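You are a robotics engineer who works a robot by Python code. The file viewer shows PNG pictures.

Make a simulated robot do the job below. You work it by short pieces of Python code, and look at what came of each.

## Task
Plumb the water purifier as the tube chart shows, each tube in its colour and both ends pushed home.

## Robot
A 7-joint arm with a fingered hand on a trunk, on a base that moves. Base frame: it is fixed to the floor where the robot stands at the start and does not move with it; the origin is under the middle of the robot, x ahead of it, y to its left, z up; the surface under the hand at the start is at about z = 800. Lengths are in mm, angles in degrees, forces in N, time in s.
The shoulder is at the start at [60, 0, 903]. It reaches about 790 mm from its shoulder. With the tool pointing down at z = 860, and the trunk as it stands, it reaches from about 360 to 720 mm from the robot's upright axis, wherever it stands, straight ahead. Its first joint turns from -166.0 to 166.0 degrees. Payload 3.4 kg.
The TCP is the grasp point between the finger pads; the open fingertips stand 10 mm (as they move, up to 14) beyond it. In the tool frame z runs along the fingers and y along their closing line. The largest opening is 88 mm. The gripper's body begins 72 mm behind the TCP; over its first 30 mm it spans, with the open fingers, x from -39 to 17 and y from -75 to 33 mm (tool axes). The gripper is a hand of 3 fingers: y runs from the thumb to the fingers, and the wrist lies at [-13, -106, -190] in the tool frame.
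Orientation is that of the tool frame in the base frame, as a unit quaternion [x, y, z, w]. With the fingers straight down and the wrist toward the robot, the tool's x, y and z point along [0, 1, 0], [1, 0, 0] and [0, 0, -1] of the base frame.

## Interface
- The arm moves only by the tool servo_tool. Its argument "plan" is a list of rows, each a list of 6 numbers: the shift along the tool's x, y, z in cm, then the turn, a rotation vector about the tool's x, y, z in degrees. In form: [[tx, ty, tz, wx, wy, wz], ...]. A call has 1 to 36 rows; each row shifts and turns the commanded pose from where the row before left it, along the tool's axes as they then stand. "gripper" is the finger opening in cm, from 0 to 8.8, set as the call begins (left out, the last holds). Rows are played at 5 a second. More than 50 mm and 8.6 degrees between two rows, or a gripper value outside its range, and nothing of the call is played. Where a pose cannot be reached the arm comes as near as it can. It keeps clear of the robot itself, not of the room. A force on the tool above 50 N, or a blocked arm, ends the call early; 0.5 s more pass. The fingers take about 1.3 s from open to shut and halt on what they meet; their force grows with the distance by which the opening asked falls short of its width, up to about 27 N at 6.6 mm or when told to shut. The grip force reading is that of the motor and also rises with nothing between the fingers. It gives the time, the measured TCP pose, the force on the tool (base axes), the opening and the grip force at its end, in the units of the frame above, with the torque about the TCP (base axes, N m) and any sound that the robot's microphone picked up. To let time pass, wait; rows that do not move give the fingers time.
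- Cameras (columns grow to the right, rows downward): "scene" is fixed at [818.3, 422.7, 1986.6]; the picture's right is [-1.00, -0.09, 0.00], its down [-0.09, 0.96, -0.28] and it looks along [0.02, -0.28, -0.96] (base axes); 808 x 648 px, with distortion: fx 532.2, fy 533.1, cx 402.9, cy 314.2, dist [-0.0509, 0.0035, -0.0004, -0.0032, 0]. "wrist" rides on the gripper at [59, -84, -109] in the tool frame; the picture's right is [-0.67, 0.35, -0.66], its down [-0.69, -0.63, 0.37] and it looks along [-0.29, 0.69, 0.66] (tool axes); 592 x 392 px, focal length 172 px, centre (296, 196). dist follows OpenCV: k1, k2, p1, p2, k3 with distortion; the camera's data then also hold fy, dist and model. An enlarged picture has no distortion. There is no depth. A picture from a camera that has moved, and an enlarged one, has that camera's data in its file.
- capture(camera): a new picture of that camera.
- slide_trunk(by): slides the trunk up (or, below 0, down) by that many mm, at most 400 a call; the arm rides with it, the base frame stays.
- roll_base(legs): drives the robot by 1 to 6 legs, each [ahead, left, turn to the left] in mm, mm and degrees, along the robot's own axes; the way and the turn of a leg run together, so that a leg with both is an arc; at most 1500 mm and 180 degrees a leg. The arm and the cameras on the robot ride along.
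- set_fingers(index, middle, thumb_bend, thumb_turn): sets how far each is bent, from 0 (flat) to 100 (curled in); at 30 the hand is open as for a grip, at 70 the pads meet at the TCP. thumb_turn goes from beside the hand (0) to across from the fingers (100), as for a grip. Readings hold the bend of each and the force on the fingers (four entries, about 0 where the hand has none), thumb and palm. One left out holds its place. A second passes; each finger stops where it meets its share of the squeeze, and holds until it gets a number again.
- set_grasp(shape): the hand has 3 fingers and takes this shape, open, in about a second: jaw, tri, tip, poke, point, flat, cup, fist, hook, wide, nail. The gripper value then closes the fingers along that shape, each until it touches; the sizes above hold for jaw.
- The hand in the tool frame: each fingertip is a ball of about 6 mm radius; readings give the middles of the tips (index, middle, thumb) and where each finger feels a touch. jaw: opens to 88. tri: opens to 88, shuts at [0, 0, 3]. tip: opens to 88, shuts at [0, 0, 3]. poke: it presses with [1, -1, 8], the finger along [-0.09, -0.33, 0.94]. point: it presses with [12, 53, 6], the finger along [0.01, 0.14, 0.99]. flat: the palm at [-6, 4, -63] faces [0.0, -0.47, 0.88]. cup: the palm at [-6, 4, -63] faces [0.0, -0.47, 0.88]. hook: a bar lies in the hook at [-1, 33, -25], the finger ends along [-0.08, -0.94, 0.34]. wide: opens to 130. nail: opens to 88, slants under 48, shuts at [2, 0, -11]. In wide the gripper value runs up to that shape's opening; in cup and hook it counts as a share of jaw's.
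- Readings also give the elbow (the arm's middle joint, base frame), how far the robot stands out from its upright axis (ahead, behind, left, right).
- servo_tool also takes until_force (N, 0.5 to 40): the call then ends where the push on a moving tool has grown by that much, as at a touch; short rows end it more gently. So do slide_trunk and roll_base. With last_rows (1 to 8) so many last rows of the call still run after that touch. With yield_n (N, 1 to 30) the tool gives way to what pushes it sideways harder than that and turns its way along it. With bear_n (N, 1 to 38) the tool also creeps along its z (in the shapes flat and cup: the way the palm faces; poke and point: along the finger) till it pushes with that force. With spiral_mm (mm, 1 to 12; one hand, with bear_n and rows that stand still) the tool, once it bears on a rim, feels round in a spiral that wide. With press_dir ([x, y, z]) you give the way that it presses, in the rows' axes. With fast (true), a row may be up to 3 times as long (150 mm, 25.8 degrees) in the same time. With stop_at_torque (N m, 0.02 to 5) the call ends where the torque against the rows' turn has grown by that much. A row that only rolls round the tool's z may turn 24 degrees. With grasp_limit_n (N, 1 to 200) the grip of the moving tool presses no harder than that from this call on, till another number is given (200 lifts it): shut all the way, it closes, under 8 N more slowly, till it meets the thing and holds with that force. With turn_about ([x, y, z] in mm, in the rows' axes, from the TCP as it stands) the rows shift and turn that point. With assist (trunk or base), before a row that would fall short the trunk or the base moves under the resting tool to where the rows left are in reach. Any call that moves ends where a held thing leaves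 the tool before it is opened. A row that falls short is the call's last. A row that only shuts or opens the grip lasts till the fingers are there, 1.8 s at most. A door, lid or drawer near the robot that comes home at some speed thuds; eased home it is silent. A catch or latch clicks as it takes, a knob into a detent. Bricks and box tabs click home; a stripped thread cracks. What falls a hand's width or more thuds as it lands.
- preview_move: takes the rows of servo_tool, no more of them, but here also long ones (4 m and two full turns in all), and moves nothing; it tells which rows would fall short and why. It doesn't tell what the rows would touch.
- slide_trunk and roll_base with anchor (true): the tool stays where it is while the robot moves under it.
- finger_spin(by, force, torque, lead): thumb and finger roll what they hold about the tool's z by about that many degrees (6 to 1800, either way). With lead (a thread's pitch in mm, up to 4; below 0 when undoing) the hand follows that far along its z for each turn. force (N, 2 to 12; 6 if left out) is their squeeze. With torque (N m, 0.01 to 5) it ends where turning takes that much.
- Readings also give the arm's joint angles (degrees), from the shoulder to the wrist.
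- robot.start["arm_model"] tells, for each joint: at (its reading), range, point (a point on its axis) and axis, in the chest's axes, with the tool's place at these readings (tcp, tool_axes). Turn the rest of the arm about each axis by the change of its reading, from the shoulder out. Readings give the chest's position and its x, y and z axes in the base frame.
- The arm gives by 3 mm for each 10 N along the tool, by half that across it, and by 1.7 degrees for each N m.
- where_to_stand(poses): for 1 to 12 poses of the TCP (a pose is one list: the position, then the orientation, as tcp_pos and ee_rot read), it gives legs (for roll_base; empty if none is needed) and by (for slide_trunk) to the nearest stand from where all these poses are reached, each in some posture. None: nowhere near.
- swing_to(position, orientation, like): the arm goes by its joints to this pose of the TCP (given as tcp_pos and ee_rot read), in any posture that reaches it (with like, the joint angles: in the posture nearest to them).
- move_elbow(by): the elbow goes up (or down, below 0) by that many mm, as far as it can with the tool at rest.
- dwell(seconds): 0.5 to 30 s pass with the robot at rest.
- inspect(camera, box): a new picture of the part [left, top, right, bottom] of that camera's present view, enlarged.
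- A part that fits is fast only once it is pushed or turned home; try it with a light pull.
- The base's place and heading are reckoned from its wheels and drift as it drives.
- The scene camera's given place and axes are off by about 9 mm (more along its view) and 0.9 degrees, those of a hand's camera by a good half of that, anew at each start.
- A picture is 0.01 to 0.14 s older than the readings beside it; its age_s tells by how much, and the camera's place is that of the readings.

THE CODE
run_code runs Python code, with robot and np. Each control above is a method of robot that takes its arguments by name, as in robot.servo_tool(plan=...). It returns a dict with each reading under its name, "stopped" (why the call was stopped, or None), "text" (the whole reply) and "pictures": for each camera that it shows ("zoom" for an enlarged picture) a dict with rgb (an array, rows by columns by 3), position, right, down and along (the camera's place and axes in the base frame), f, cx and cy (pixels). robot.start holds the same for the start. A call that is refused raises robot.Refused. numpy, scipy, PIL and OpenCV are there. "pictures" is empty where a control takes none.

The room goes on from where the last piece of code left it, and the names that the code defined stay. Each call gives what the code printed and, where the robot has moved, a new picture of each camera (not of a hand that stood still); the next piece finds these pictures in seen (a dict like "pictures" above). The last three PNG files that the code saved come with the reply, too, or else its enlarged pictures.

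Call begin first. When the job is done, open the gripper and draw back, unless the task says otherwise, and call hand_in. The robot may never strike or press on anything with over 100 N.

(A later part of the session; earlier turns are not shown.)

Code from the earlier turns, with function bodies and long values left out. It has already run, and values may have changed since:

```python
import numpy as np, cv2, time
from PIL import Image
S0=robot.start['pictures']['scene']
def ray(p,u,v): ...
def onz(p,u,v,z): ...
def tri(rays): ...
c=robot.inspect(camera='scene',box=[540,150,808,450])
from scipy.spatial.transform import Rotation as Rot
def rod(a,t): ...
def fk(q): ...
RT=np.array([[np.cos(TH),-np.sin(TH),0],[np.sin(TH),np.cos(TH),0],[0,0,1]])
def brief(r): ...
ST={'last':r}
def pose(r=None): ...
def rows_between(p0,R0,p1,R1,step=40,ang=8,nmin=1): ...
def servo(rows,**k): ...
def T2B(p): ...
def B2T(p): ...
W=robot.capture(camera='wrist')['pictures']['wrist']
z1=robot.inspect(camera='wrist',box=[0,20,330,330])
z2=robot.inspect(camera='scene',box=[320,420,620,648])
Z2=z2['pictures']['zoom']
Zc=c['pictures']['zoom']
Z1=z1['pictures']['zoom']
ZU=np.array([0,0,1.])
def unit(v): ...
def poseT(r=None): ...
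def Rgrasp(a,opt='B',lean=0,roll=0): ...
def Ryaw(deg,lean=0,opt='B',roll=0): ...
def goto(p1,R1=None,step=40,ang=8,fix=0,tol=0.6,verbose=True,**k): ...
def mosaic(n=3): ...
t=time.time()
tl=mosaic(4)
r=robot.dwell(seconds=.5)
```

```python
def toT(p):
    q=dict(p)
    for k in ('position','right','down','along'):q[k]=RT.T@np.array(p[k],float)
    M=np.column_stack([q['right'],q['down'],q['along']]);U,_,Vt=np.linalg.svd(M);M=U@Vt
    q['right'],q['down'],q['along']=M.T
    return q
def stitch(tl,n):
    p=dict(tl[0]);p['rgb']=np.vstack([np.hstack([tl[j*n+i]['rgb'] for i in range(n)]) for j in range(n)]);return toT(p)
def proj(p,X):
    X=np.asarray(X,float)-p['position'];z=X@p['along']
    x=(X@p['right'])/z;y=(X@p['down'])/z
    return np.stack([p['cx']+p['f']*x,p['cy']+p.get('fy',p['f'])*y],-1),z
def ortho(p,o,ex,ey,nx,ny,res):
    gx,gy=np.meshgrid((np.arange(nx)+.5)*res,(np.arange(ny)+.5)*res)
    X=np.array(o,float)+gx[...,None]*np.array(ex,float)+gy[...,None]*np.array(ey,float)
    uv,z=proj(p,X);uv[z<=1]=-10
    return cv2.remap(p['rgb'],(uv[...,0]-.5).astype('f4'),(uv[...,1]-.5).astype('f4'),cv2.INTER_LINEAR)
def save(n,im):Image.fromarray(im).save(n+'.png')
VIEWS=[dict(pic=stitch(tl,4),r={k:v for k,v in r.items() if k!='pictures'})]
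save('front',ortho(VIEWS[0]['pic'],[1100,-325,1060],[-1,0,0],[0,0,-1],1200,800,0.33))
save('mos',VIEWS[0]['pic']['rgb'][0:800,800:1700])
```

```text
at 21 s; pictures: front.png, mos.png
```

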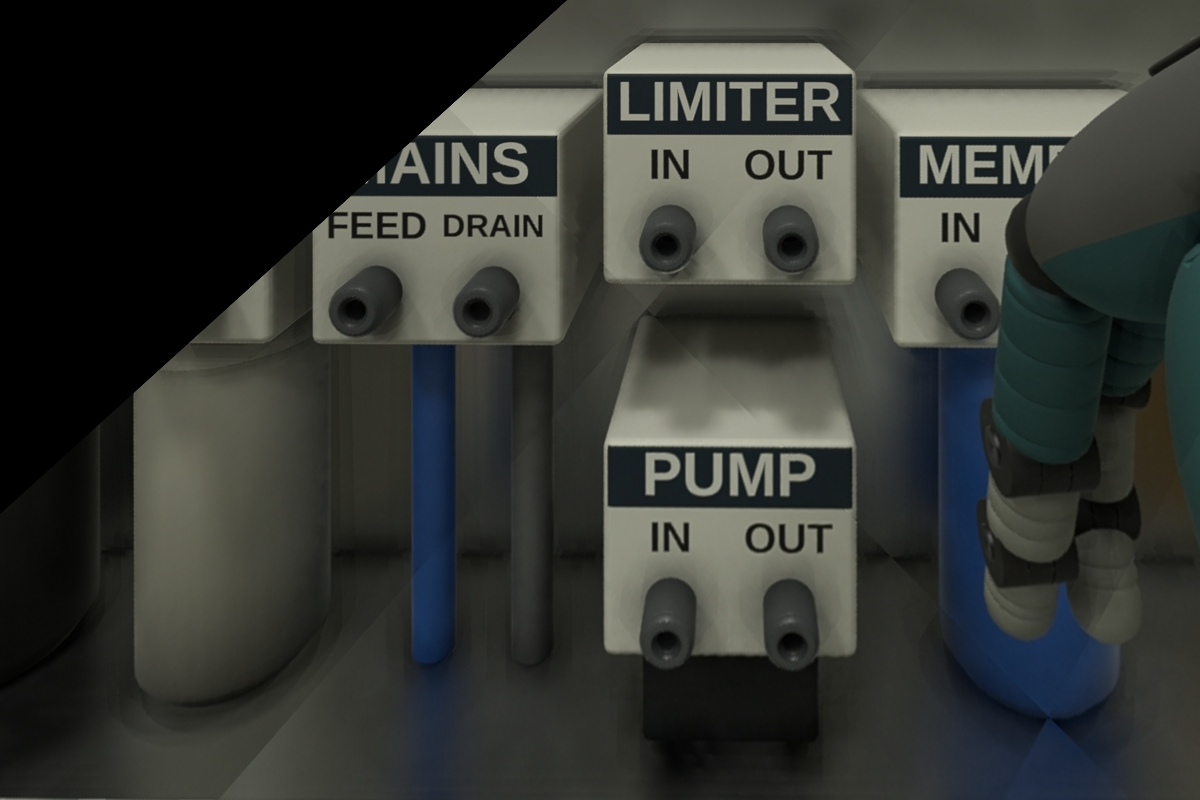

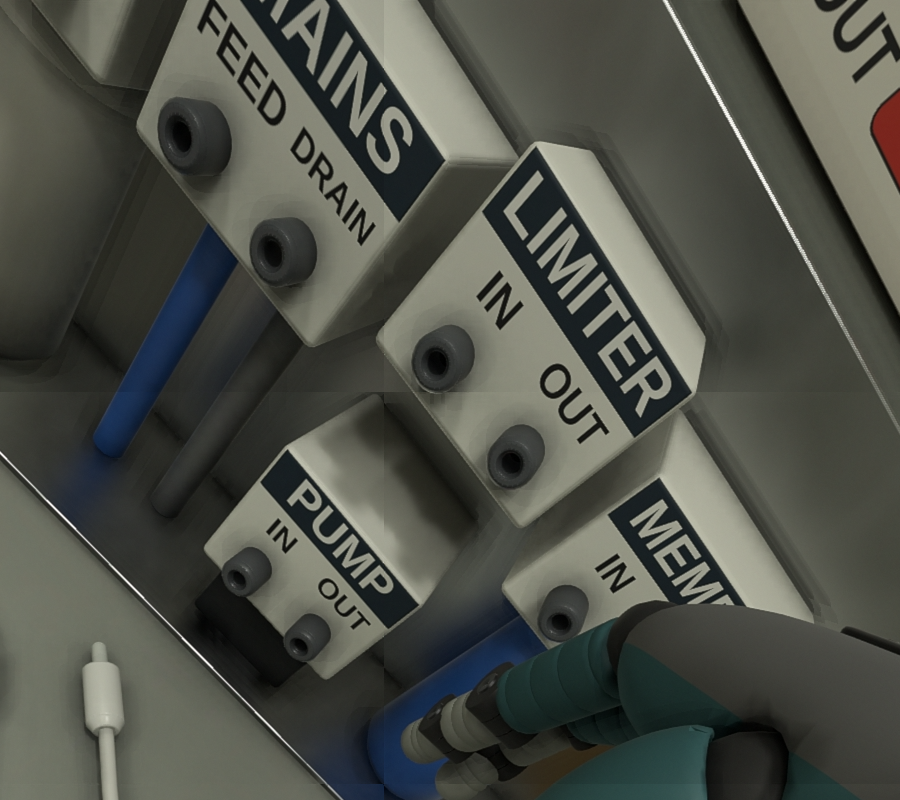

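```python
def prev(p1,R1):
    p,R=poseT();rows=rows_between(p,R,np.array(p1,float),R1,step=60,ang=12)
    return robot.preview_move(plan=rows[:36])['text']
def view(n=4,skip=()):
    r=robot.dwell(seconds=.5);ST['last']=r
    tiles=[]
    for j in range(n):
        for i in range(n):
            if i==n-1 and j>=n//2 : z=dict(tiles[0]);z['rgb']=np.zeros_like(z['rgb'])
            else:z=robot.inspect(camera='wrist',box=[i*592/n,j*392/n,(i+1)*592/n,(j+1)*392/n])['pictures']['zoom']
            tiles.append(z)
    VIEWS.append(dict(pic=stitch(tiles,n),r={k:v for k,v in r.items() if k!='pictures'}));return VIEWS[-1]
for P in ([990,-130,930],[640,-130,930],[470,-90,930]):
    print(prev(P,Ryaw(0)))
    r=goto(P,Ryaw(0));view()
save('front',np.vstack([ortho(v['pic'],[1200,-325,1040],[-1,0,0],[0,0,-1],1400,350,0.6) for v in VIEWS]))
```

```text
every row is in reach
fingertips at the last pose, as now bent (base frame): [[993.0, 195.0, 927.0], [980.0, 189.0, 925.0], [952.0, 285.0, 928.0]]
goto [ 990.33 -126.92  928.5 ] err [ 0.33  3.08 -1.5 ] 0.32 deg stop None F [ 0.24 -0.2  -0.8 ] q [-38.3, 10.6, -7.6, 121.4, -48.8, 22.7, 73.2]
every row is in reach
fingertips at the last pose, as now bent (base frame): [[666.0, 64.0, 928.0], [653.0, 58.0, 927.0], [626.0, 155.0, 930.0]]
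goto [ 641.15 -130.91  932.1 ] err [ 1.15 -0.91  2.1 ] 0.25 deg stop None F [-0.52 -0.23 -0.4 ] q [20.9, 11.1, -10.8, 120.5, 53.5, 24.8, -75.5]
every row is in reach
fingertips at the last pose, as now bent (base frame): [[492.0, 40.0, 926.0], [479.0, 34.0, 925.0], [451.0, 130.0, 927.0]]
goto [466.57 -90.44 928.6 ] err [-3.43 -0.44 -1.4 ] 0.40 deg stop None F [-0.26 -0.11 -0.5 ] q [39.2, 29.7, -19.2, 95.6, 57.2, 47.9, -91.6]
at 29 s; pictures: scene, wrist, front.png
```

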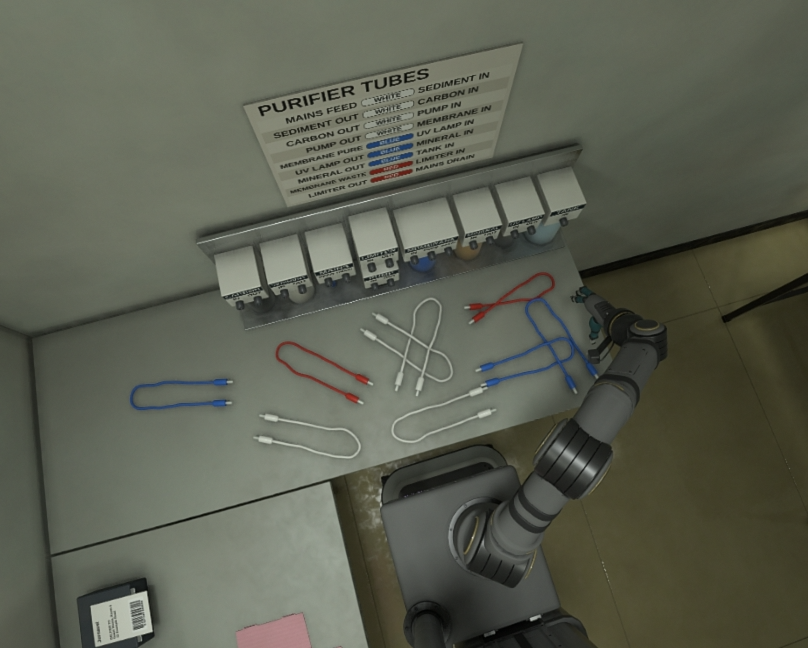

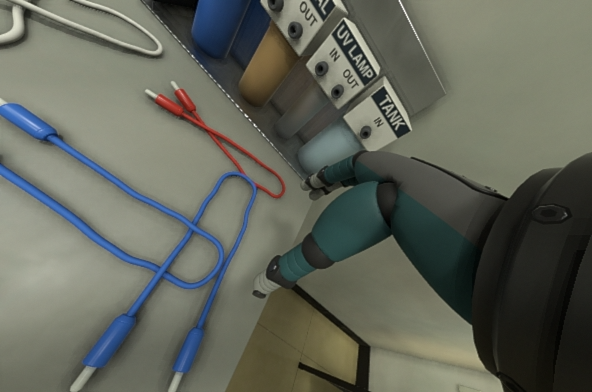

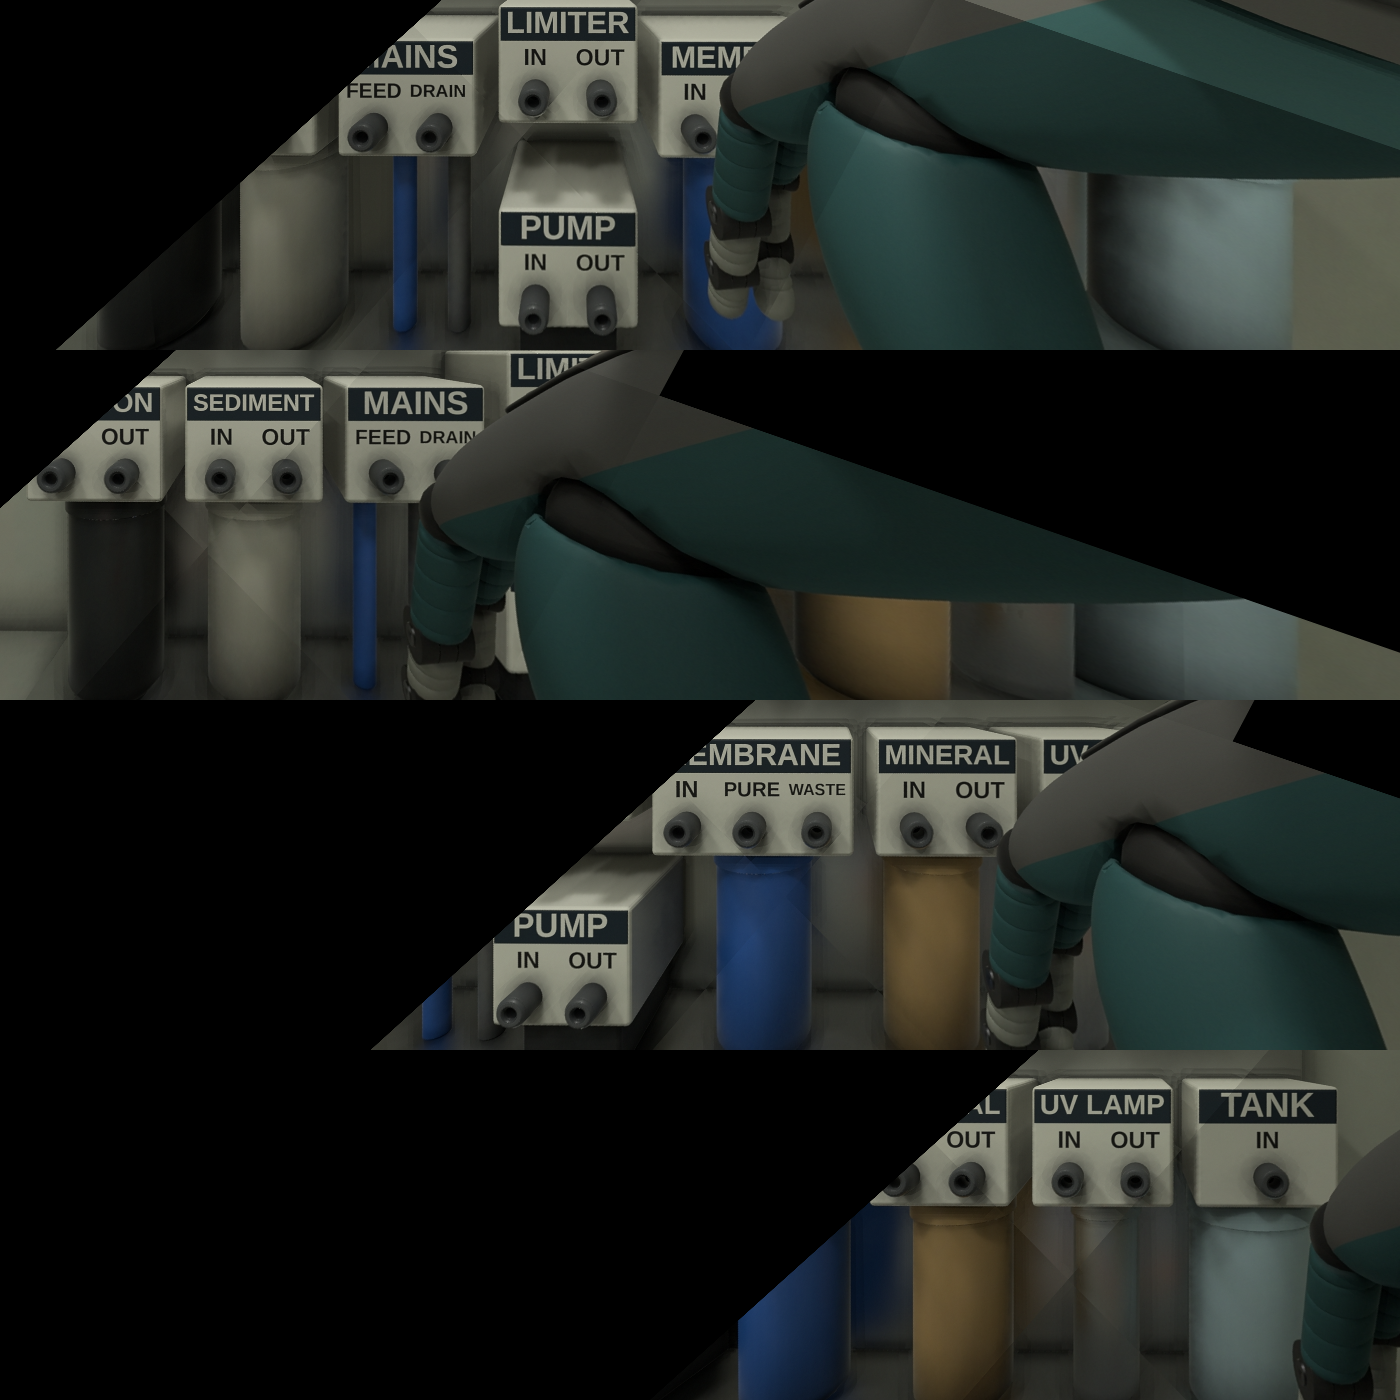

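```python
SC=[]
for box in ([205,215,340,323],[320,190,455,298],[440,160,590,280]):
    SC.append(toT(robot.inspect(camera='scene',box=box)['pictures']['zoom']))
SCH=toT(robot.inspect(camera='scene',box=[235,30,535,220])['pictures']['zoom'])
for P,R_ in (([520,-170,960],Ryaw(-90,20,'B')),([760,-180,950],Ryaw(-90,20,'B')),([850,-170,920],Ryaw(-45,10,'B')),([900,-170,940],Ryaw(45,0,'B')),([850,-180,950],Ryaw(-90,20,'A')),([1040,-180,950],Ryaw(-90,20,'A'))):
    t=prev(P,R_);print(t.split('\n')[0])
    if not t.startswith('every'):break
    r=goto(P,R_);view()
save('front',np.vstack([ortho(v['pic'],[1200,-325,1040],[-1,0,0],[0,0,-1],1200,280,0.7) for v in VIEWS[4:]]))
```

```text
every row is in reach
goto [ 522.25 -171.14  959.8 ] err [ 2.25 -1.14 -0.2 ] 0.28 deg stop None F [0.82 1.29 0.3 ] q [-30.6, 49.0, -76.2, 103.7, 44.2, 29.5, 40.6]
every row is in reach
goto [ 759.61 -182.23  950.5 ] err [-0.39 -2.23  0.5 ] 0.23 deg stop None F [-0.19  0.07  0.5 ] q [-73.4, 65.9, -90.1, 111.3, 41.2, 47.2, 72.8]
every row is in reach
goto [ 848.12 -168.61  919.7 ] err [-1.88  1.39 -0.3 ] 0.24 deg stop None F [ 0.17 -0.39  0.7 ] q [-82.1, 43.5, -79.4, 121.3, 37.6, 23.6, 34.9]
every row is in reach
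goto [ 899.95 -170.48  940.9 ] err [-0.05 -0.48  0.9 ] 0.31 deg stop None F [ 0.34 -0.78  0.2 ] q [-11.6, 16.2, -11.1, 111.9, 53.0, 35.4, -83.2]
every row is in reach
goto [ 851.98 -178.58  949.2 ] err [ 1.98  1.42 -0.8 ] 0.42 deg stop None F [-0.54  0.53 -0.7 ] q [2.6, 20.3, -6.7, 105.4, 53.9, 55.2, -137.7]
every row is in reach
goto [1038.29 -178.02  951.8 ] err [-1.71  1.98  1.8 ] 0.10 deg stop None F [-0.05 -0.41 -0.5 ] q [-17.9, 23.1, 0.0, 100.6, 52.4, 38.2, -116.3]
at 46 s; pictures: scene, wrist, front.png
```

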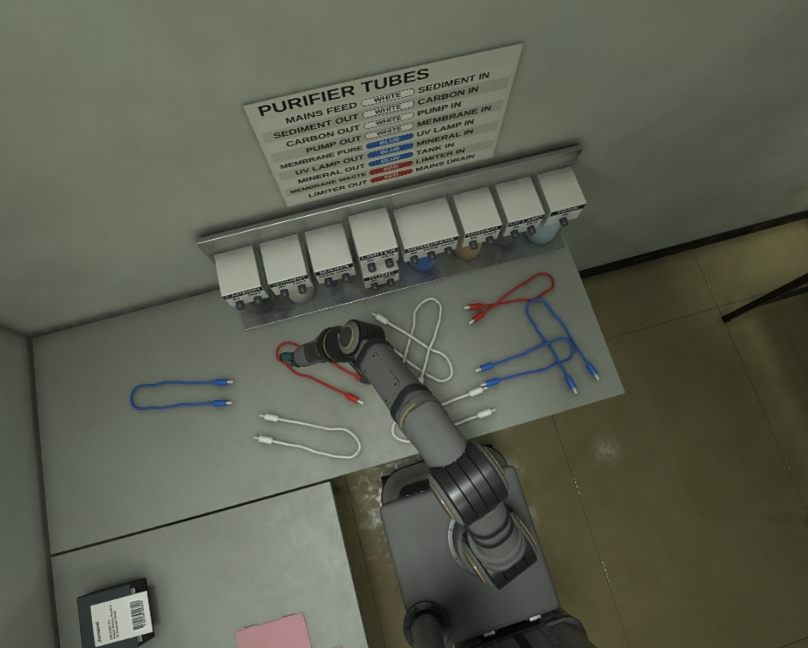

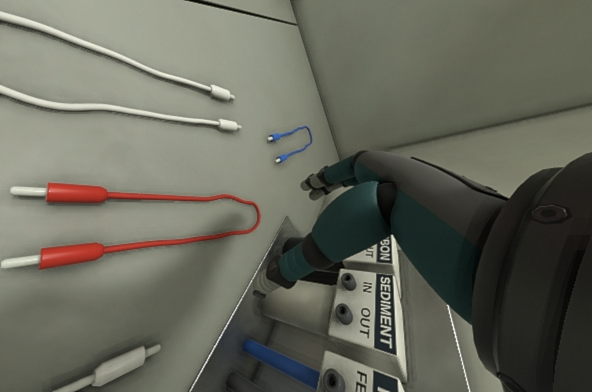

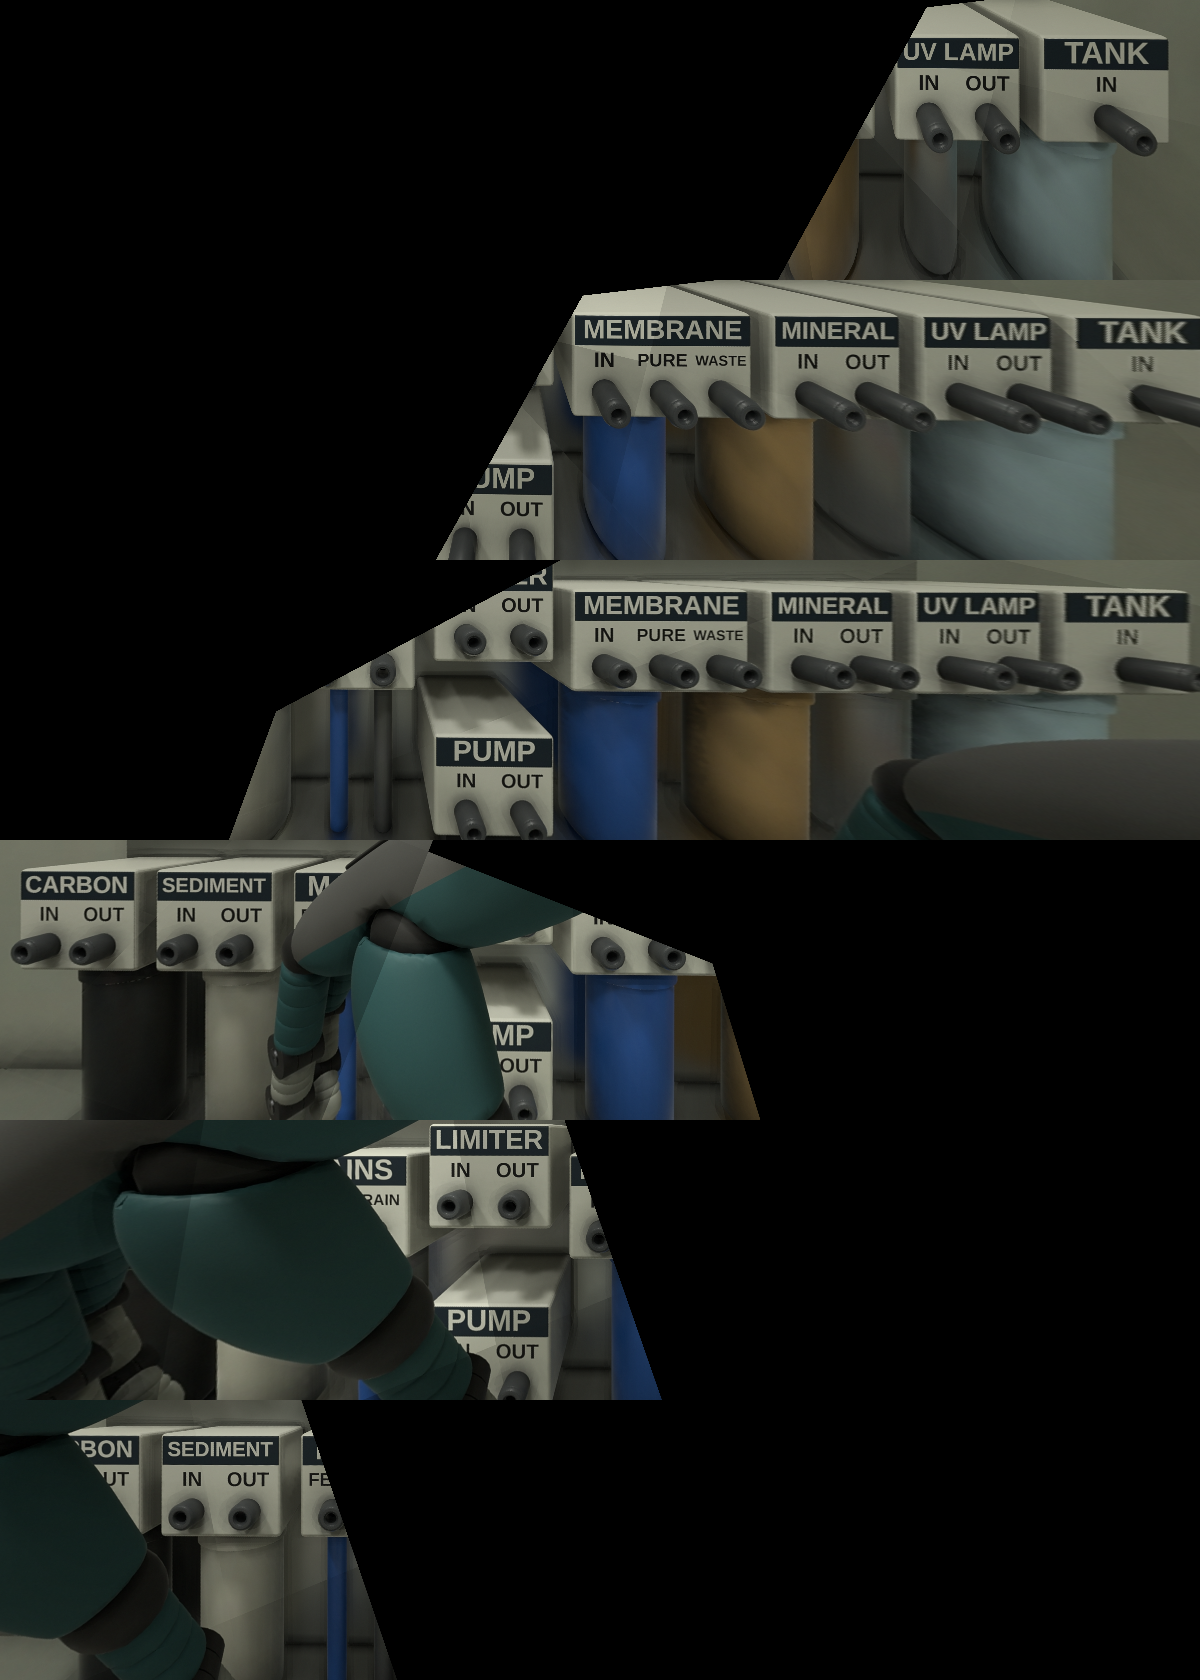

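```python
for v in VIEWS:
    p,R=poseT(v['r']);c=v['pic'];Rc=np.column_stack([c['right'],c['down'],c['along']])
    ch=np.array(v['r']['chest axes']).T;pf,Rf,_,_=fk(np.array(v['r']['joint angles']))
    print(R.T@(c['position']-p),Rot.from_matrix(R.T@Rc).as_rotvec(degrees=True),'fk diff',B2T(ch@pf+v['r']['chest position'])-p)
RES=0.25;U0,Z0=1220,1050;NX,NY=3400,920
def front(p,w=-323):return ortho(p,[U0,w,Z0],[-1,0,0],[0,0,-1],NX,NY,RES)
FO=[cv2.cvtColor(front(v['pic']),cv2.COLOR_RGB2GRAY) for v in VIEWS]
save('a',np.vstack([cv2.resize(front(s,-305),None,fx=.4,fy=.4,interpolation=cv2.INTER_AREA) for s in SC]))
save('b',np.vstack([cv2.resize(ortho(v['pic'],[1250,-430,1450],[-1,0,0],[0,0,-1],1000,400,1.0),None,fx=.6,fy=.6,interpolation=cv2.INTER_AREA) for v in VIEWS[:5]]+[cv2.resize(ortho(SCH,[1250,-415,1450],[-1,0,0],[0,0,-1],1000,400,1.0),None,fx=.6,fy=.6,interpolation=cv2.INTER_AREA)]))
```

```text
[  58.98  -82.68 -108.39] [-41.63  47.03 130.7 ] fk diff [-0.63 -0.87  0.89]
[  57.71  -82.81 -110.63] [-41.71  46.84 130.72] fk diff [-1.7  -0.98  1.08]
[  59.49  -83.18 -108.97] [-41.53  46.88 130.75] fk diff [-0.65 -0.35 -0.12]
[  58.74  -82.87 -109.53] [-41.71  46.92 130.67] fk diff [-0.51  0.03  0.43]
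[  60.22  -83.21 -110.1 ] [-41.57  46.84 130.79] fk diff [-1.39  0.32  0.69]
[  57.11  -83.51 -110.96] [-41.59  46.71 130.81] fk diff [1.29 1.02 0.73]
[  59.53  -82.65 -110.02] [-41.81  46.76 130.9 ] fk diff [ 0.8  -0.5   0.32]
[  58.16  -83.28 -109.68] [-41.68  46.91 130.84] fk diff [ 0.28  0.7  -0.68]
[  57.66  -84.39 -109.64] [-41.44  46.94 130.76] fk diff [ 0.29  0.42 -0.31]
[  57.12  -85.59 -109.33] [-41.6   46.83 130.62] fk diff [-1.62  0.01 -0.18]
at 46 s; pictures: a.png, b.png
```

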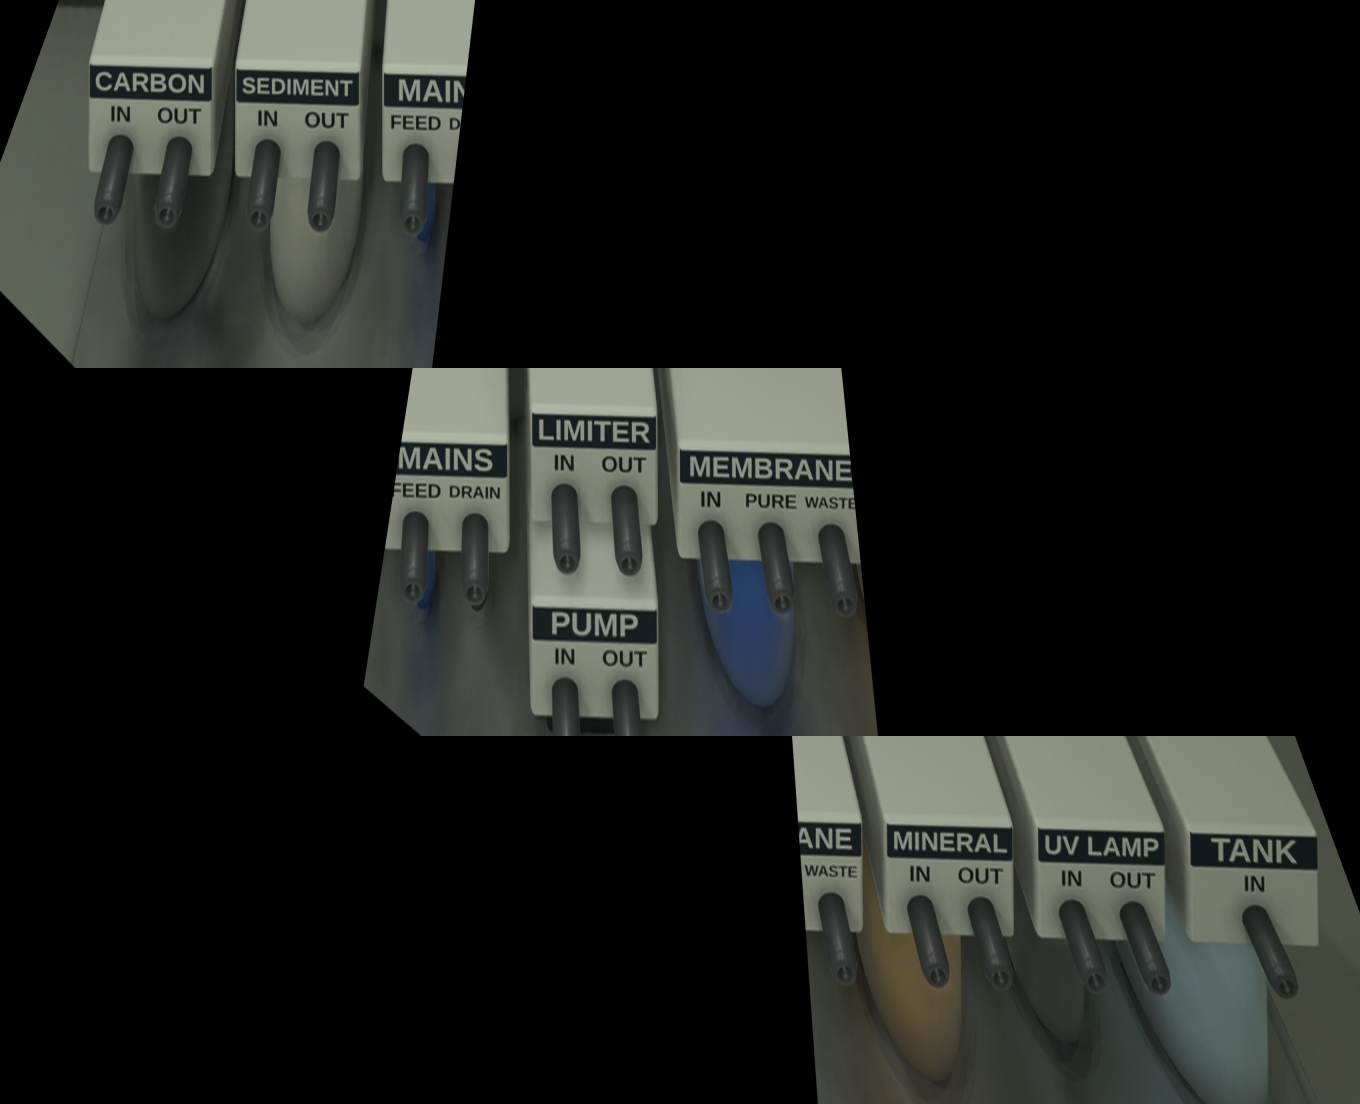

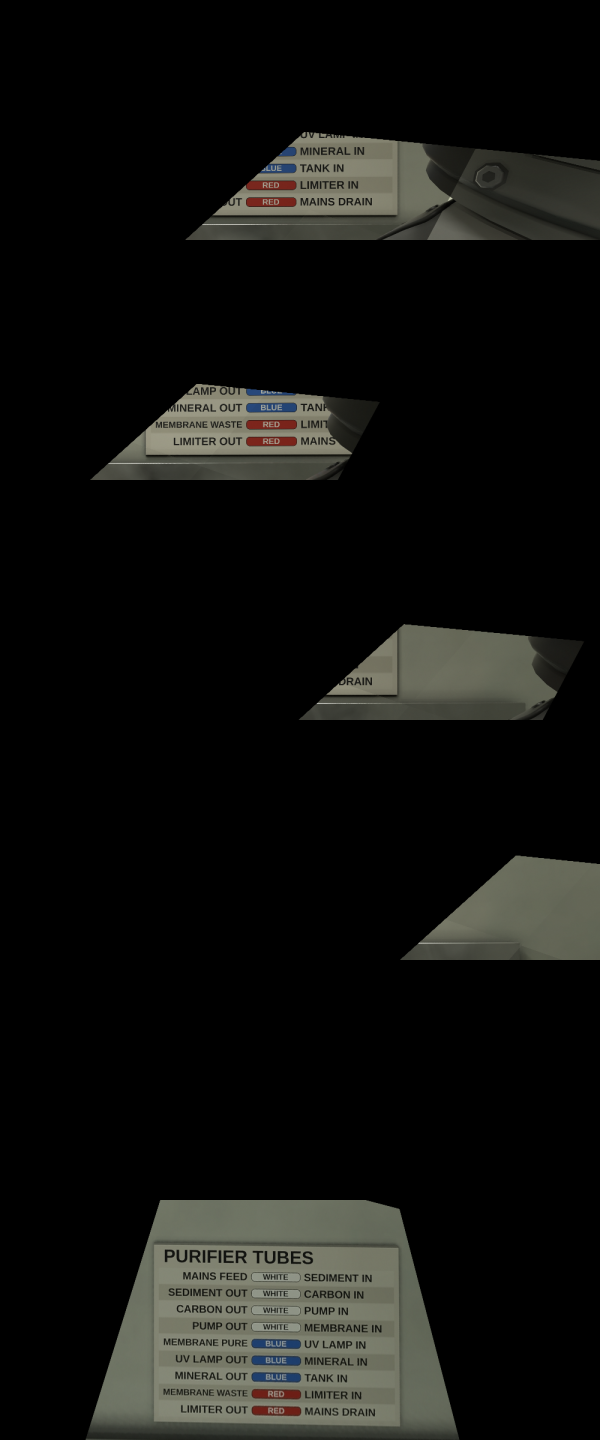

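```python
from scipy.optimize import least_squares
PU=dict(carbon_in=1165,carbon_out=1125,sed_in=1067,sed_out=1028,feed=971,drain=932,lim_in=879,lim_out=840,pump_in=879,pump_out=840,mem_in=786,pure=748,waste=709,min_in=652,min_out=613,uv_in=559,uv_out=519,tank=440)
PZ={k:962.+(20 if 'lim' in k else -100 if 'pump' in k else 0) for k in PU}
REF=dict(carbon_in=7,carbon_out=7,sed_in=1,sed_out=1,feed=1,drain=0,lim_in=0,lim_out=0,pump_in=0,pump_out=0,mem_in=6,pure=2,waste=2,min_in=2,min_out=6,uv_in=3,uv_out=3,tank=3)
def gray(im):return cv2.cvtColor(im,cv2.COLOR_RGB2GRAY)
def patch(p,C,hw,hh,res=0.2,ex=(-1,0,0),ey=(0,0,-1)):
    ex=np.array(ex,float);ey=np.array(ey,float)
    return ortho(p,np.array(C,float)-hw*ex-hh*ey,ex,ey,int(round(2*hw/res)),int(round(2*hh/res)),res)
def ncc(big,t):
    m=cv2.matchTemplate(big,t,cv2.TM_CCOEFF_NORMED);m=np.nan_to_num(m);j,i=np.unravel_index(m.argmax(),m.shape)
    if not(0<j<m.shape[0]-1 and 0<i<m.shape[1]-1):return 0,0,0
    di=.5*(m[j,i-1]-m[j,i+1])/(m[j,i-1]-2*m[j,i]+m[j,i+1]-1e-9);dj=.5*(m[j-1,i]-m[j+1,i])/(m[j-1,i]-2*m[j,i]+m[j+1,i]-1e-9)
    return m[j,i],i+di-(m.shape[1]-1)/2,j+dj-(m.shape[0]-1)/2
def match(p,C,t,hw,hh,s,res=0.2,**k):
    sc,di,dj=ncc(gray(patch(p,C,hw+s,hh+s,res,**k)),t)
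    ex=np.array(k.get('ex',(-1,0,0)),float);ey=np.array(k.get('ey',(0,0,-1)),float)
    X=np.array(C,float)+res*(di*ex+dj*ey);uv,z=proj(p,X)
    return sc,np.array([(uv[0]-p['cx'])/p['f'],(uv[1]-p['cy'])/p['f']]),X
PICS=[v['pic'] for v in VIEWS]
FE={k:np.array([PU[k],-323,PZ[k]+35]) for k in PU}
def allmatch(PICS,SC,FE,s=12,ss=25,ws=0,th=.8):
    TM={k:gray(patch(PICS[REF[k]],FE[k],17,18)) for k in FE};OBS=[]
    for k in FE:
        for i,p in enumerate(PICS):
            sc,xy,X=match(p,FE[k],TM[k],17,18,s)
            if sc>th:OBS.append((k,i,xy,sc))
        for p in SC:
            sc,xy,X=match(p,FE[k]+[0,ws,0],TM[k],17,18,ss)
            if sc>th:OBS.append((k,-1,xy,sc))
    return TM,OBS
TM,OBS=allmatch(PICS,SC,FE,ws=18)
for k in FE:print(k,[(i,round(float(sc),2)) for kk,i,xy,sc in OBS if kk==k])
save('a',np.vstack([np.hstack([TM[k] for k in list(FE)[:9]]),np.hstack([TM[k] for k in list(FE)[9:]])]))
```

```text
carbon_in [(7, 1.0), (-1, 0.96)]
carbon_out [(7, 1.0), (-1, 0.93)]
sed_in [(1, 1.0), (7, 0.99), (9, 0.97), (-1, 0.92)]
sed_out [(1, 1.0), (7, 0.99), (9, 0.96), (-1, 0.9)]
feed [(1, 1.0), (-1, 0.9)]
drain [(0, 1.0), (1, 0.94), (8, 0.85), (-1, 0.91)]
lim_in [(0, 1.0), (8, 0.95), (-1, 0.93)]
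lim_out [(0, 1.0), (8, 0.93), (-1, 0.89)]
pump_in [(0, 1.0), (2, 0.92), (6, 0.99), (-1, 0.94)]
pump_out [(0, 1.0), (2, 0.99), (5, 0.95), (6, 0.99), (7, 0.93), (8, 0.94), (-1, 0.93)]
mem_in [(0, 0.98), (5, 0.95), (6, 1.0), (-1, 0.91)]
pure [(2, 1.0), (5, 0.9), (6, 0.98), (-1, 0.89)]
waste [(2, 1.0), (5, 0.93), (6, 0.97), (-1, 0.9)]
min_in [(2, 1.0), (6, 0.96), (-1, 0.91)]
min_out [(5, 0.95), (6, 1.0), (-1, 0.87)]
uv_in [(3, 1.0), (4, 0.96)]
uv_out [(3, 1.0), (4, 0.92)]
tank [(3, 1.0)]
at 46 s; pictures: a.png
```

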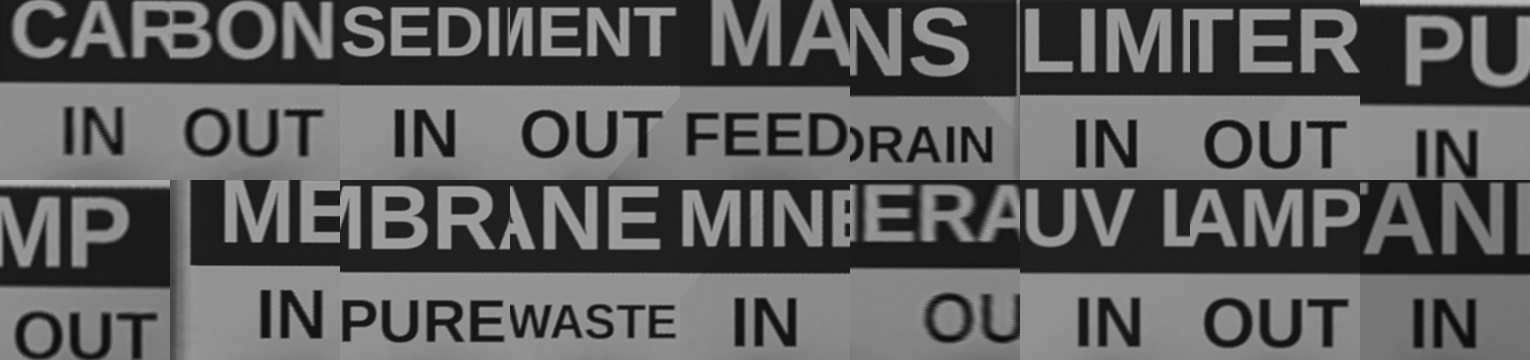

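```python
def campose(p):return np.array(p['position'],float),np.column_stack([p['right'],p['down'],p['along']])
def withpose(p,o,R):
    q=dict(p);q['position']=o;q['right'],q['down'],q['along']=R.T;return q
CAM0=np.array([58.5,-83.4,-109.7]);RC0=Rot.from_rotvec([-41.63,46.87,130.76],degrees=True).as_matrix()
def srcpose(v,mode):
    if mode=='cam':return campose(v['pic'])
    if mode=='tcp':p,R=poseT(v['r'])
    else:
        ch=np.array(v['r']['chest axes']).T;pf,Rf,_,_=fk(np.array(v['r']['joint angles']));p=B2T(ch@pf+v['r']['chest position']);R=RT.T@ch@Rf
    return p+R@CAM0,R@RC0
def pert(o,R,d):return o+R@d[:3],R@Rot.from_rotvec(d[3:6],degrees=True).as_matrix()
def BA(OBS,mode,sp=1.0,sr=0.15):
    ks=list(FE);nv=len(VIEWS);base=[srcpose(v,mode) for v in VIEWS];so=campose(SC[0])
    def unpack(x):
        he=x[:6];sc=x[6:12];pl=x[12:14];F=x[14:14+2*len(ks)].reshape(-1,2);dv=x[14+2*len(ks):].reshape(-1,6)
        Fp={k:np.array([F[i,0],pl[0]+pl[1]*1e-2*(F[i,0]-800),F[i,1]]) for i,k in enumerate(ks)}
        C=[pert(*pert(*base[i],he),dv[i]) for i in range(nv)]+[pert(*so,sc)]
        return he,sc,pl,Fp,dv,C
    def res(x):
        he,sc,pl,Fp,dv,C=unpack(x);e=[]
        for k,i,xy,s in OBS:
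            o,R=C[i];X=R.T@(Fp[k]-o);e+=list((X[:2]/X[2]-xy)*X[2]/0.2)
        return np.r_[e,(dv/[sp,sp,sp,sr,sr,sr]).ravel(),he/[5,5,5,.6,.6,.6],sc/[20,20,20,1.5,1.5,1.5]]
    x0=np.r_[np.zeros(12),-323,0,np.array([FE[k][[0,2]] for k in ks]).ravel(),np.zeros(6*nv)]
    s=least_squares(res,x0,loss='soft_l1');out=unpack(s.x)
    cov=np.linalg.inv(s.jac.T@s.jac)
    print(mode,'cost %.1f'%s.cost,'he',out[0],'+-',np.sqrt(np.diag(cov))[:6],'sc',out[1],'pl',out[2],'dv rms',np.sqrt((out[4]**2).mean(0)),'obs rms mm %.2f'%(0.2*np.sqrt((s.fun[:2*len(OBS)]**2).mean())))
    return out
for m in ('cam','tcp','fk'):out=BA(OBS,m)
he,scd,pl,FE2,dv,C=BA(OBS,'cam')
PICS=[withpose(v['pic'],*C[i]) for i,v in enumerate(VIEWS)];SC2=[withpose(s,*C[-1]) for s in SC]
FE=FE2;TM,OBS=allmatch(PICS,SC2,FE,s=5,ss=8,th=.85);print(len(OBS))
for m in ('tcp','fk','cam'):he,scd,pl,FE2,dv,C=BA(OBS,m)
print(dv)
```

```text
cam cost 5.8 he [-0.19  4.11  5.5  -0.13 -0.05  0.07] +- [1.87 1.11 2.23 0.14 0.11 0.16] sc [ -2.81  -2.48 -24.41   0.49  -0.27   0.29] pl [-316.6    -1.66] dv rms [0.45 0.21 0.27 0.02 0.02 0.05] obs rms mm 0.04
tcp cost 5.7 he [ 0.21  3.56  3.84 -0.18 -0.06 -0.01] +- [1.85 1.09 2.2  0.14 0.12 0.16] sc [ -4.15  -2.57 -31.91   0.48  -0.21   0.18] pl [-317.05   -1.49] dv rms [0.43 0.19 0.25 0.02 0.05 0.03] obs rms mm 0.04
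fk cost 6.0 he [-0.39  4.03  5.03 -0.15 -0.08 -0.02] +- [1.86 1.1  2.2  0.14 0.12 0.17] sc [ -3.84  -2.36 -26.38   0.48  -0.23   0.2 ] pl [-316.51   -1.52] dv rms [0.46 0.38 0.23 0.04 0.04 0.03] obs rms mm 0.04
cam cost 5.8 he [-0.19  4.11  5.5  -0.13 -0.05  0.07] +- [1.87 1.11 2.23 0.14 0.11 0.16] sc [ -2.81  -2.48 -24.41   0.49  -0.27   0.29] pl [-316.6    -1.66] dv rms [0.45 0.21 0.27 0.02 0.02 0.05] obs rms mm 0.04
70
tcp cost 5.6 he [-0.27  3.66  4.26 -0.2  -0.02  0.07] +- [1.82 1.06 2.22 0.12 0.11 0.13] sc [ -4.08  -2.09 -31.44   0.5   -0.2    0.23] pl [-317.03   -1.53] dv rms [0.49 0.37 0.21 0.04 0.05 0.04] obs rms mm 0.02
fk cost 6.0 he [-1.09  4.27  5.29 -0.16 -0.04  0.03] +- [1.85 1.08 2.24 0.12 0.11 0.13] sc [ -4.55  -1.95 -30.48   0.51  -0.18   0.24] pl [-317.42   -1.57] dv rms [0.49 0.42 0.39 0.04 0.04 0.03] obs rms mm 0.02
cam cost 5.1 he [-0.8   4.42  5.69 -0.11 -0.01  0.07] +- [1.83 1.06 2.22 0.12 0.1  0.13] sc [ -3.51  -2.01 -27.37   0.52  -0.23   0.25] pl [-317.28   -1.57] dv rms [0.45 0.37 0.21 0.03 0.02 0.06] obs rms mm 0.02
[[ 1.02  0.58 -0.45 -0.03  0.02  0.1 ]
 [ 0.06 -0.05  0.33 -0.   -0.02  0.02]
 [ 0.38  0.46  0.09 -0.04  0.01  0.09]
 [-0.24 -0.37  0.02  0.03 -0.02 -0.03]
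 [ 0.19  0.39 -0.16  0.    0.02 -0.  ]
 [-0.67 -0.53 -0.12 -0.02  0.01  0.02]
 [-0.25  0.08  0.11  0.01  0.02 -0.06]
 [-0.46  0.05 -0.05 -0.02 -0.05 -0.11]
 [ 0.07  0.02  0.24  0.02  0.01 -0.  ]
 [ 0.03 -0.46  0.12  0.04 -0.   -0.02]]
at 46 s; pictures: none, as the robot has not moved
```

```python
HE=he.copy()
def wpic(p):
    q=toT(p);return withpose(q,*pert(*campose(q),HE))
def zoomT(cam,X,half=None):
    # enlarged picture about table-frame point X
    if cam=='wrist':
        c=wpic(robot.capture(camera='wrist')['pictures']['wrist']);half=half or 49.3;ar=392/592;Wd,Ht=592,392
    else:
        c=withpose(toT(S0),*SCP);half=half or 67.4;ar=648/808;Wd,Ht=808,648
    uv,_=proj(c,X);u=np.clip(uv[0],half,Wd-half);v=np.clip(uv[1],half*ar,Ht-half*ar)
    z=robot.inspect(camera=cam,box=[float(u-half),float(v-half*ar),float(u+half),float(v+half*ar)])['pictures']['zoom']
    return wpic(z) if cam=='wrist' else withpose(toT(z),*SCP)
SCP=C[-1]
def ipt(uv):return tuple(int(round((x-.5)*16)) for x in uv)
def poly(im,p,X,col=(255,255,0),closed=False):
    uv,z=proj(p,X);cv2.polylines(im,[np.array([ipt(a) for a in uv],np.int32)],closed,col,1,cv2.LINE_AA,4)
def circ(C,n,rad,N=40):
    n=unit(n);e1=unit(np.cross(n,[.3,.5,.81]));e2=np.cross(n,e1);t=np.linspace(0,2*np.pi,N)
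    return np.array(C)+rad*(np.cos(t)[:,None]*e1+np.sin(t)[:,None]*e2)
def bright(im,g=1.6):return np.clip(255*(im/255.)**(1/g),0,255).astype('u1')
r=goto([900,-120,950],Ryaw(30,0,'B'))
FT=[];ims=[]
for g in (5.0,2.8,1.5,0.3):
    r=servo([[0]*6]*3,gripper=g);p,R=poseT();print(r['gripper_width'],r['fingertips'],r['bend'])
    z=zoomT('wrist',p+R@[0,-5,-3],75);FT.append((z,r));im=bright(z['rgb'])
    for t in r['fingertips']:
        X=p+R@t;poly(im,z,circ(X,X-z['position'],6))
    ims.append(im)
save('a',np.vstack([np.hstack(ims[:2]),np.hstack(ims[2:])]))
```

```text
goto [ 900.86 -123.64  950.6 ] err [ 0.86 -3.64  0.6 ] 0.24 deg stop None F [-0.66  0.79  0.  ] q [-17.0, 1.9, -11.1, 127.4, 42.8, 21.4, -60.2]
48.7 [[4.8, 31.4, 2.6], [-9.3, 31.3, 2.7], [-1.0, -31.0, 1.8]] [47.0, 47.0, 49.0, 100.0]
28.0 [[5.4, 19.6, 3.0], [-8.9, 20.0, 3.4], [-0.1, -19.7, 2.6]] [57.0, 57.0, 57.0, 100.0]
12.6 [[4.5, 13.1, 4.6], [-9.6, 12.4, 3.2], [0.3, -14.4, 2.5]] [63.0, 63.0, 65.0, 100.0]
1.3 [[4.9, 6.7, 3.1], [-8.7, 6.9, 3.3], [0.0, -7.9, 3.1]] [68.0, 69.0, 69.0, 100.0]
at 53 s; pictures: scene, wrist, a.png
```

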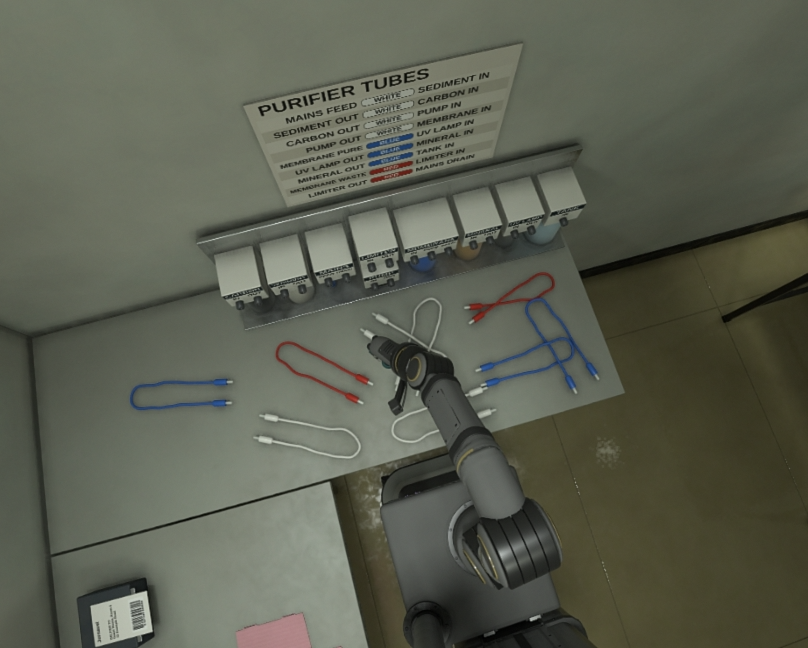

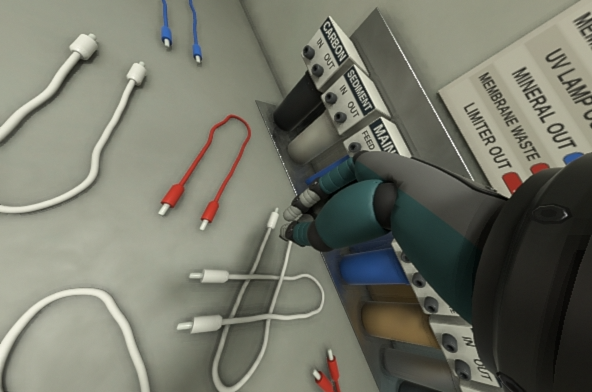

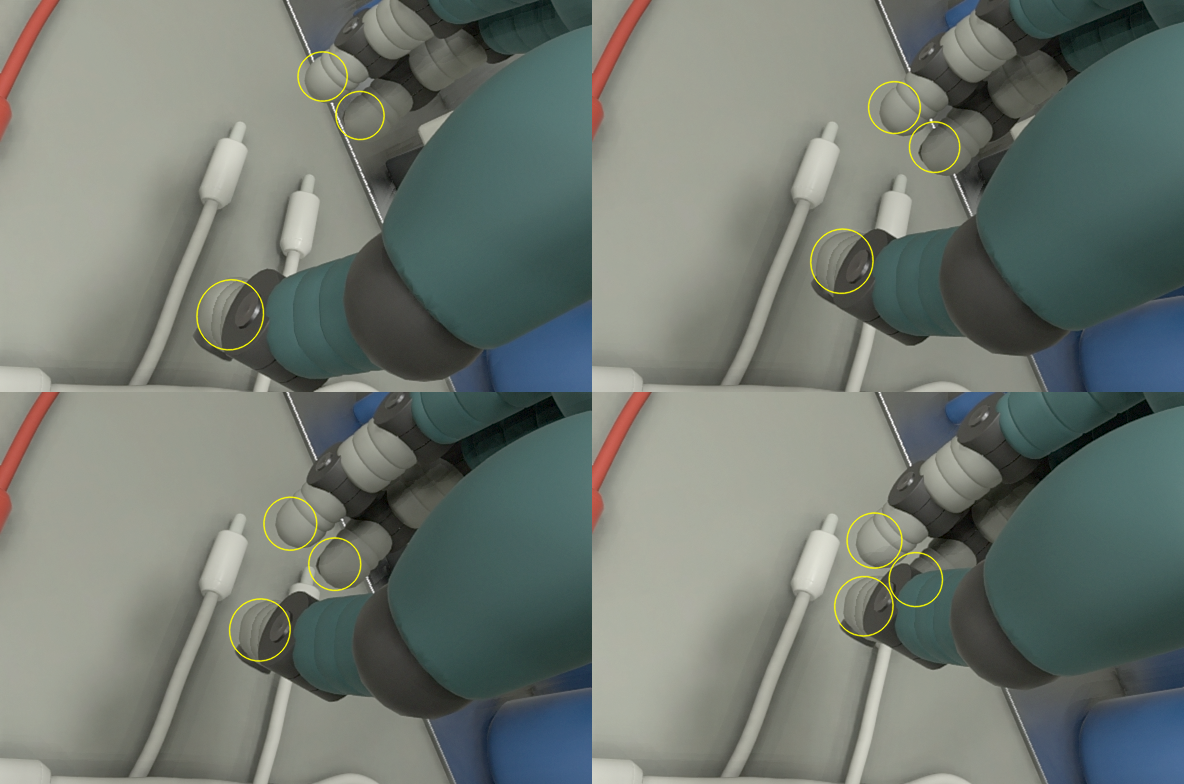

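```python
PICS=[withpose(v['pic'],*C[i]) for i,v in enumerate(VIEWS)];SC2=[withpose(s,*SCP) for s in SC]
S0T=withpose(toT(S0),*SCP)
X1=onz(S0T,366,380,795);print(X1,onz(S0T,624,393,787),onz(S0T,331,482,787))
def top(p,C,h=40,res=.2):return patch(p,C,h,h,res,ex=(-1,0,0),ey=(0,1,0))
zs=zoomT('scene',X1)
Cc=X1+[0,18,0]
ims=[top(zs,Cc,50,.25)]+[top(PICS[i],Cc,50,.25) for i in (0,7,9,8,6)]
ims=[bright(i) for i in ims]
for im in ims:
    for k in range(0,400,40):cv2.line(im,(k,0),(k,6),(255,255,0));cv2.line(im,(0,k),(6,k),(255,255,0))
save('a',np.vstack([np.hstack(ims[:3]),np.hstack(ims[3:])]))
save('b',np.vstack([np.hstack([bright(patch(PICS[i],[PU[k],-302-.0157*(PU[k]-800),PZ[k]],20,20,.15)) for k,i in L]) for L in ([('sed_in',1),('sed_in',9),('sed_in',7),('lim_out',0),('lim_out',8)],[('pure',2),('pure',5),('pure',6),('pump_out',0),('pump_out',2)])]))
```

```text
[ 950.22 -121.28  795.  ] [382.79  77.44 787.  ] [1084.15   74.94  787.  ]
at 53 s; pictures: a.png, b.png
```

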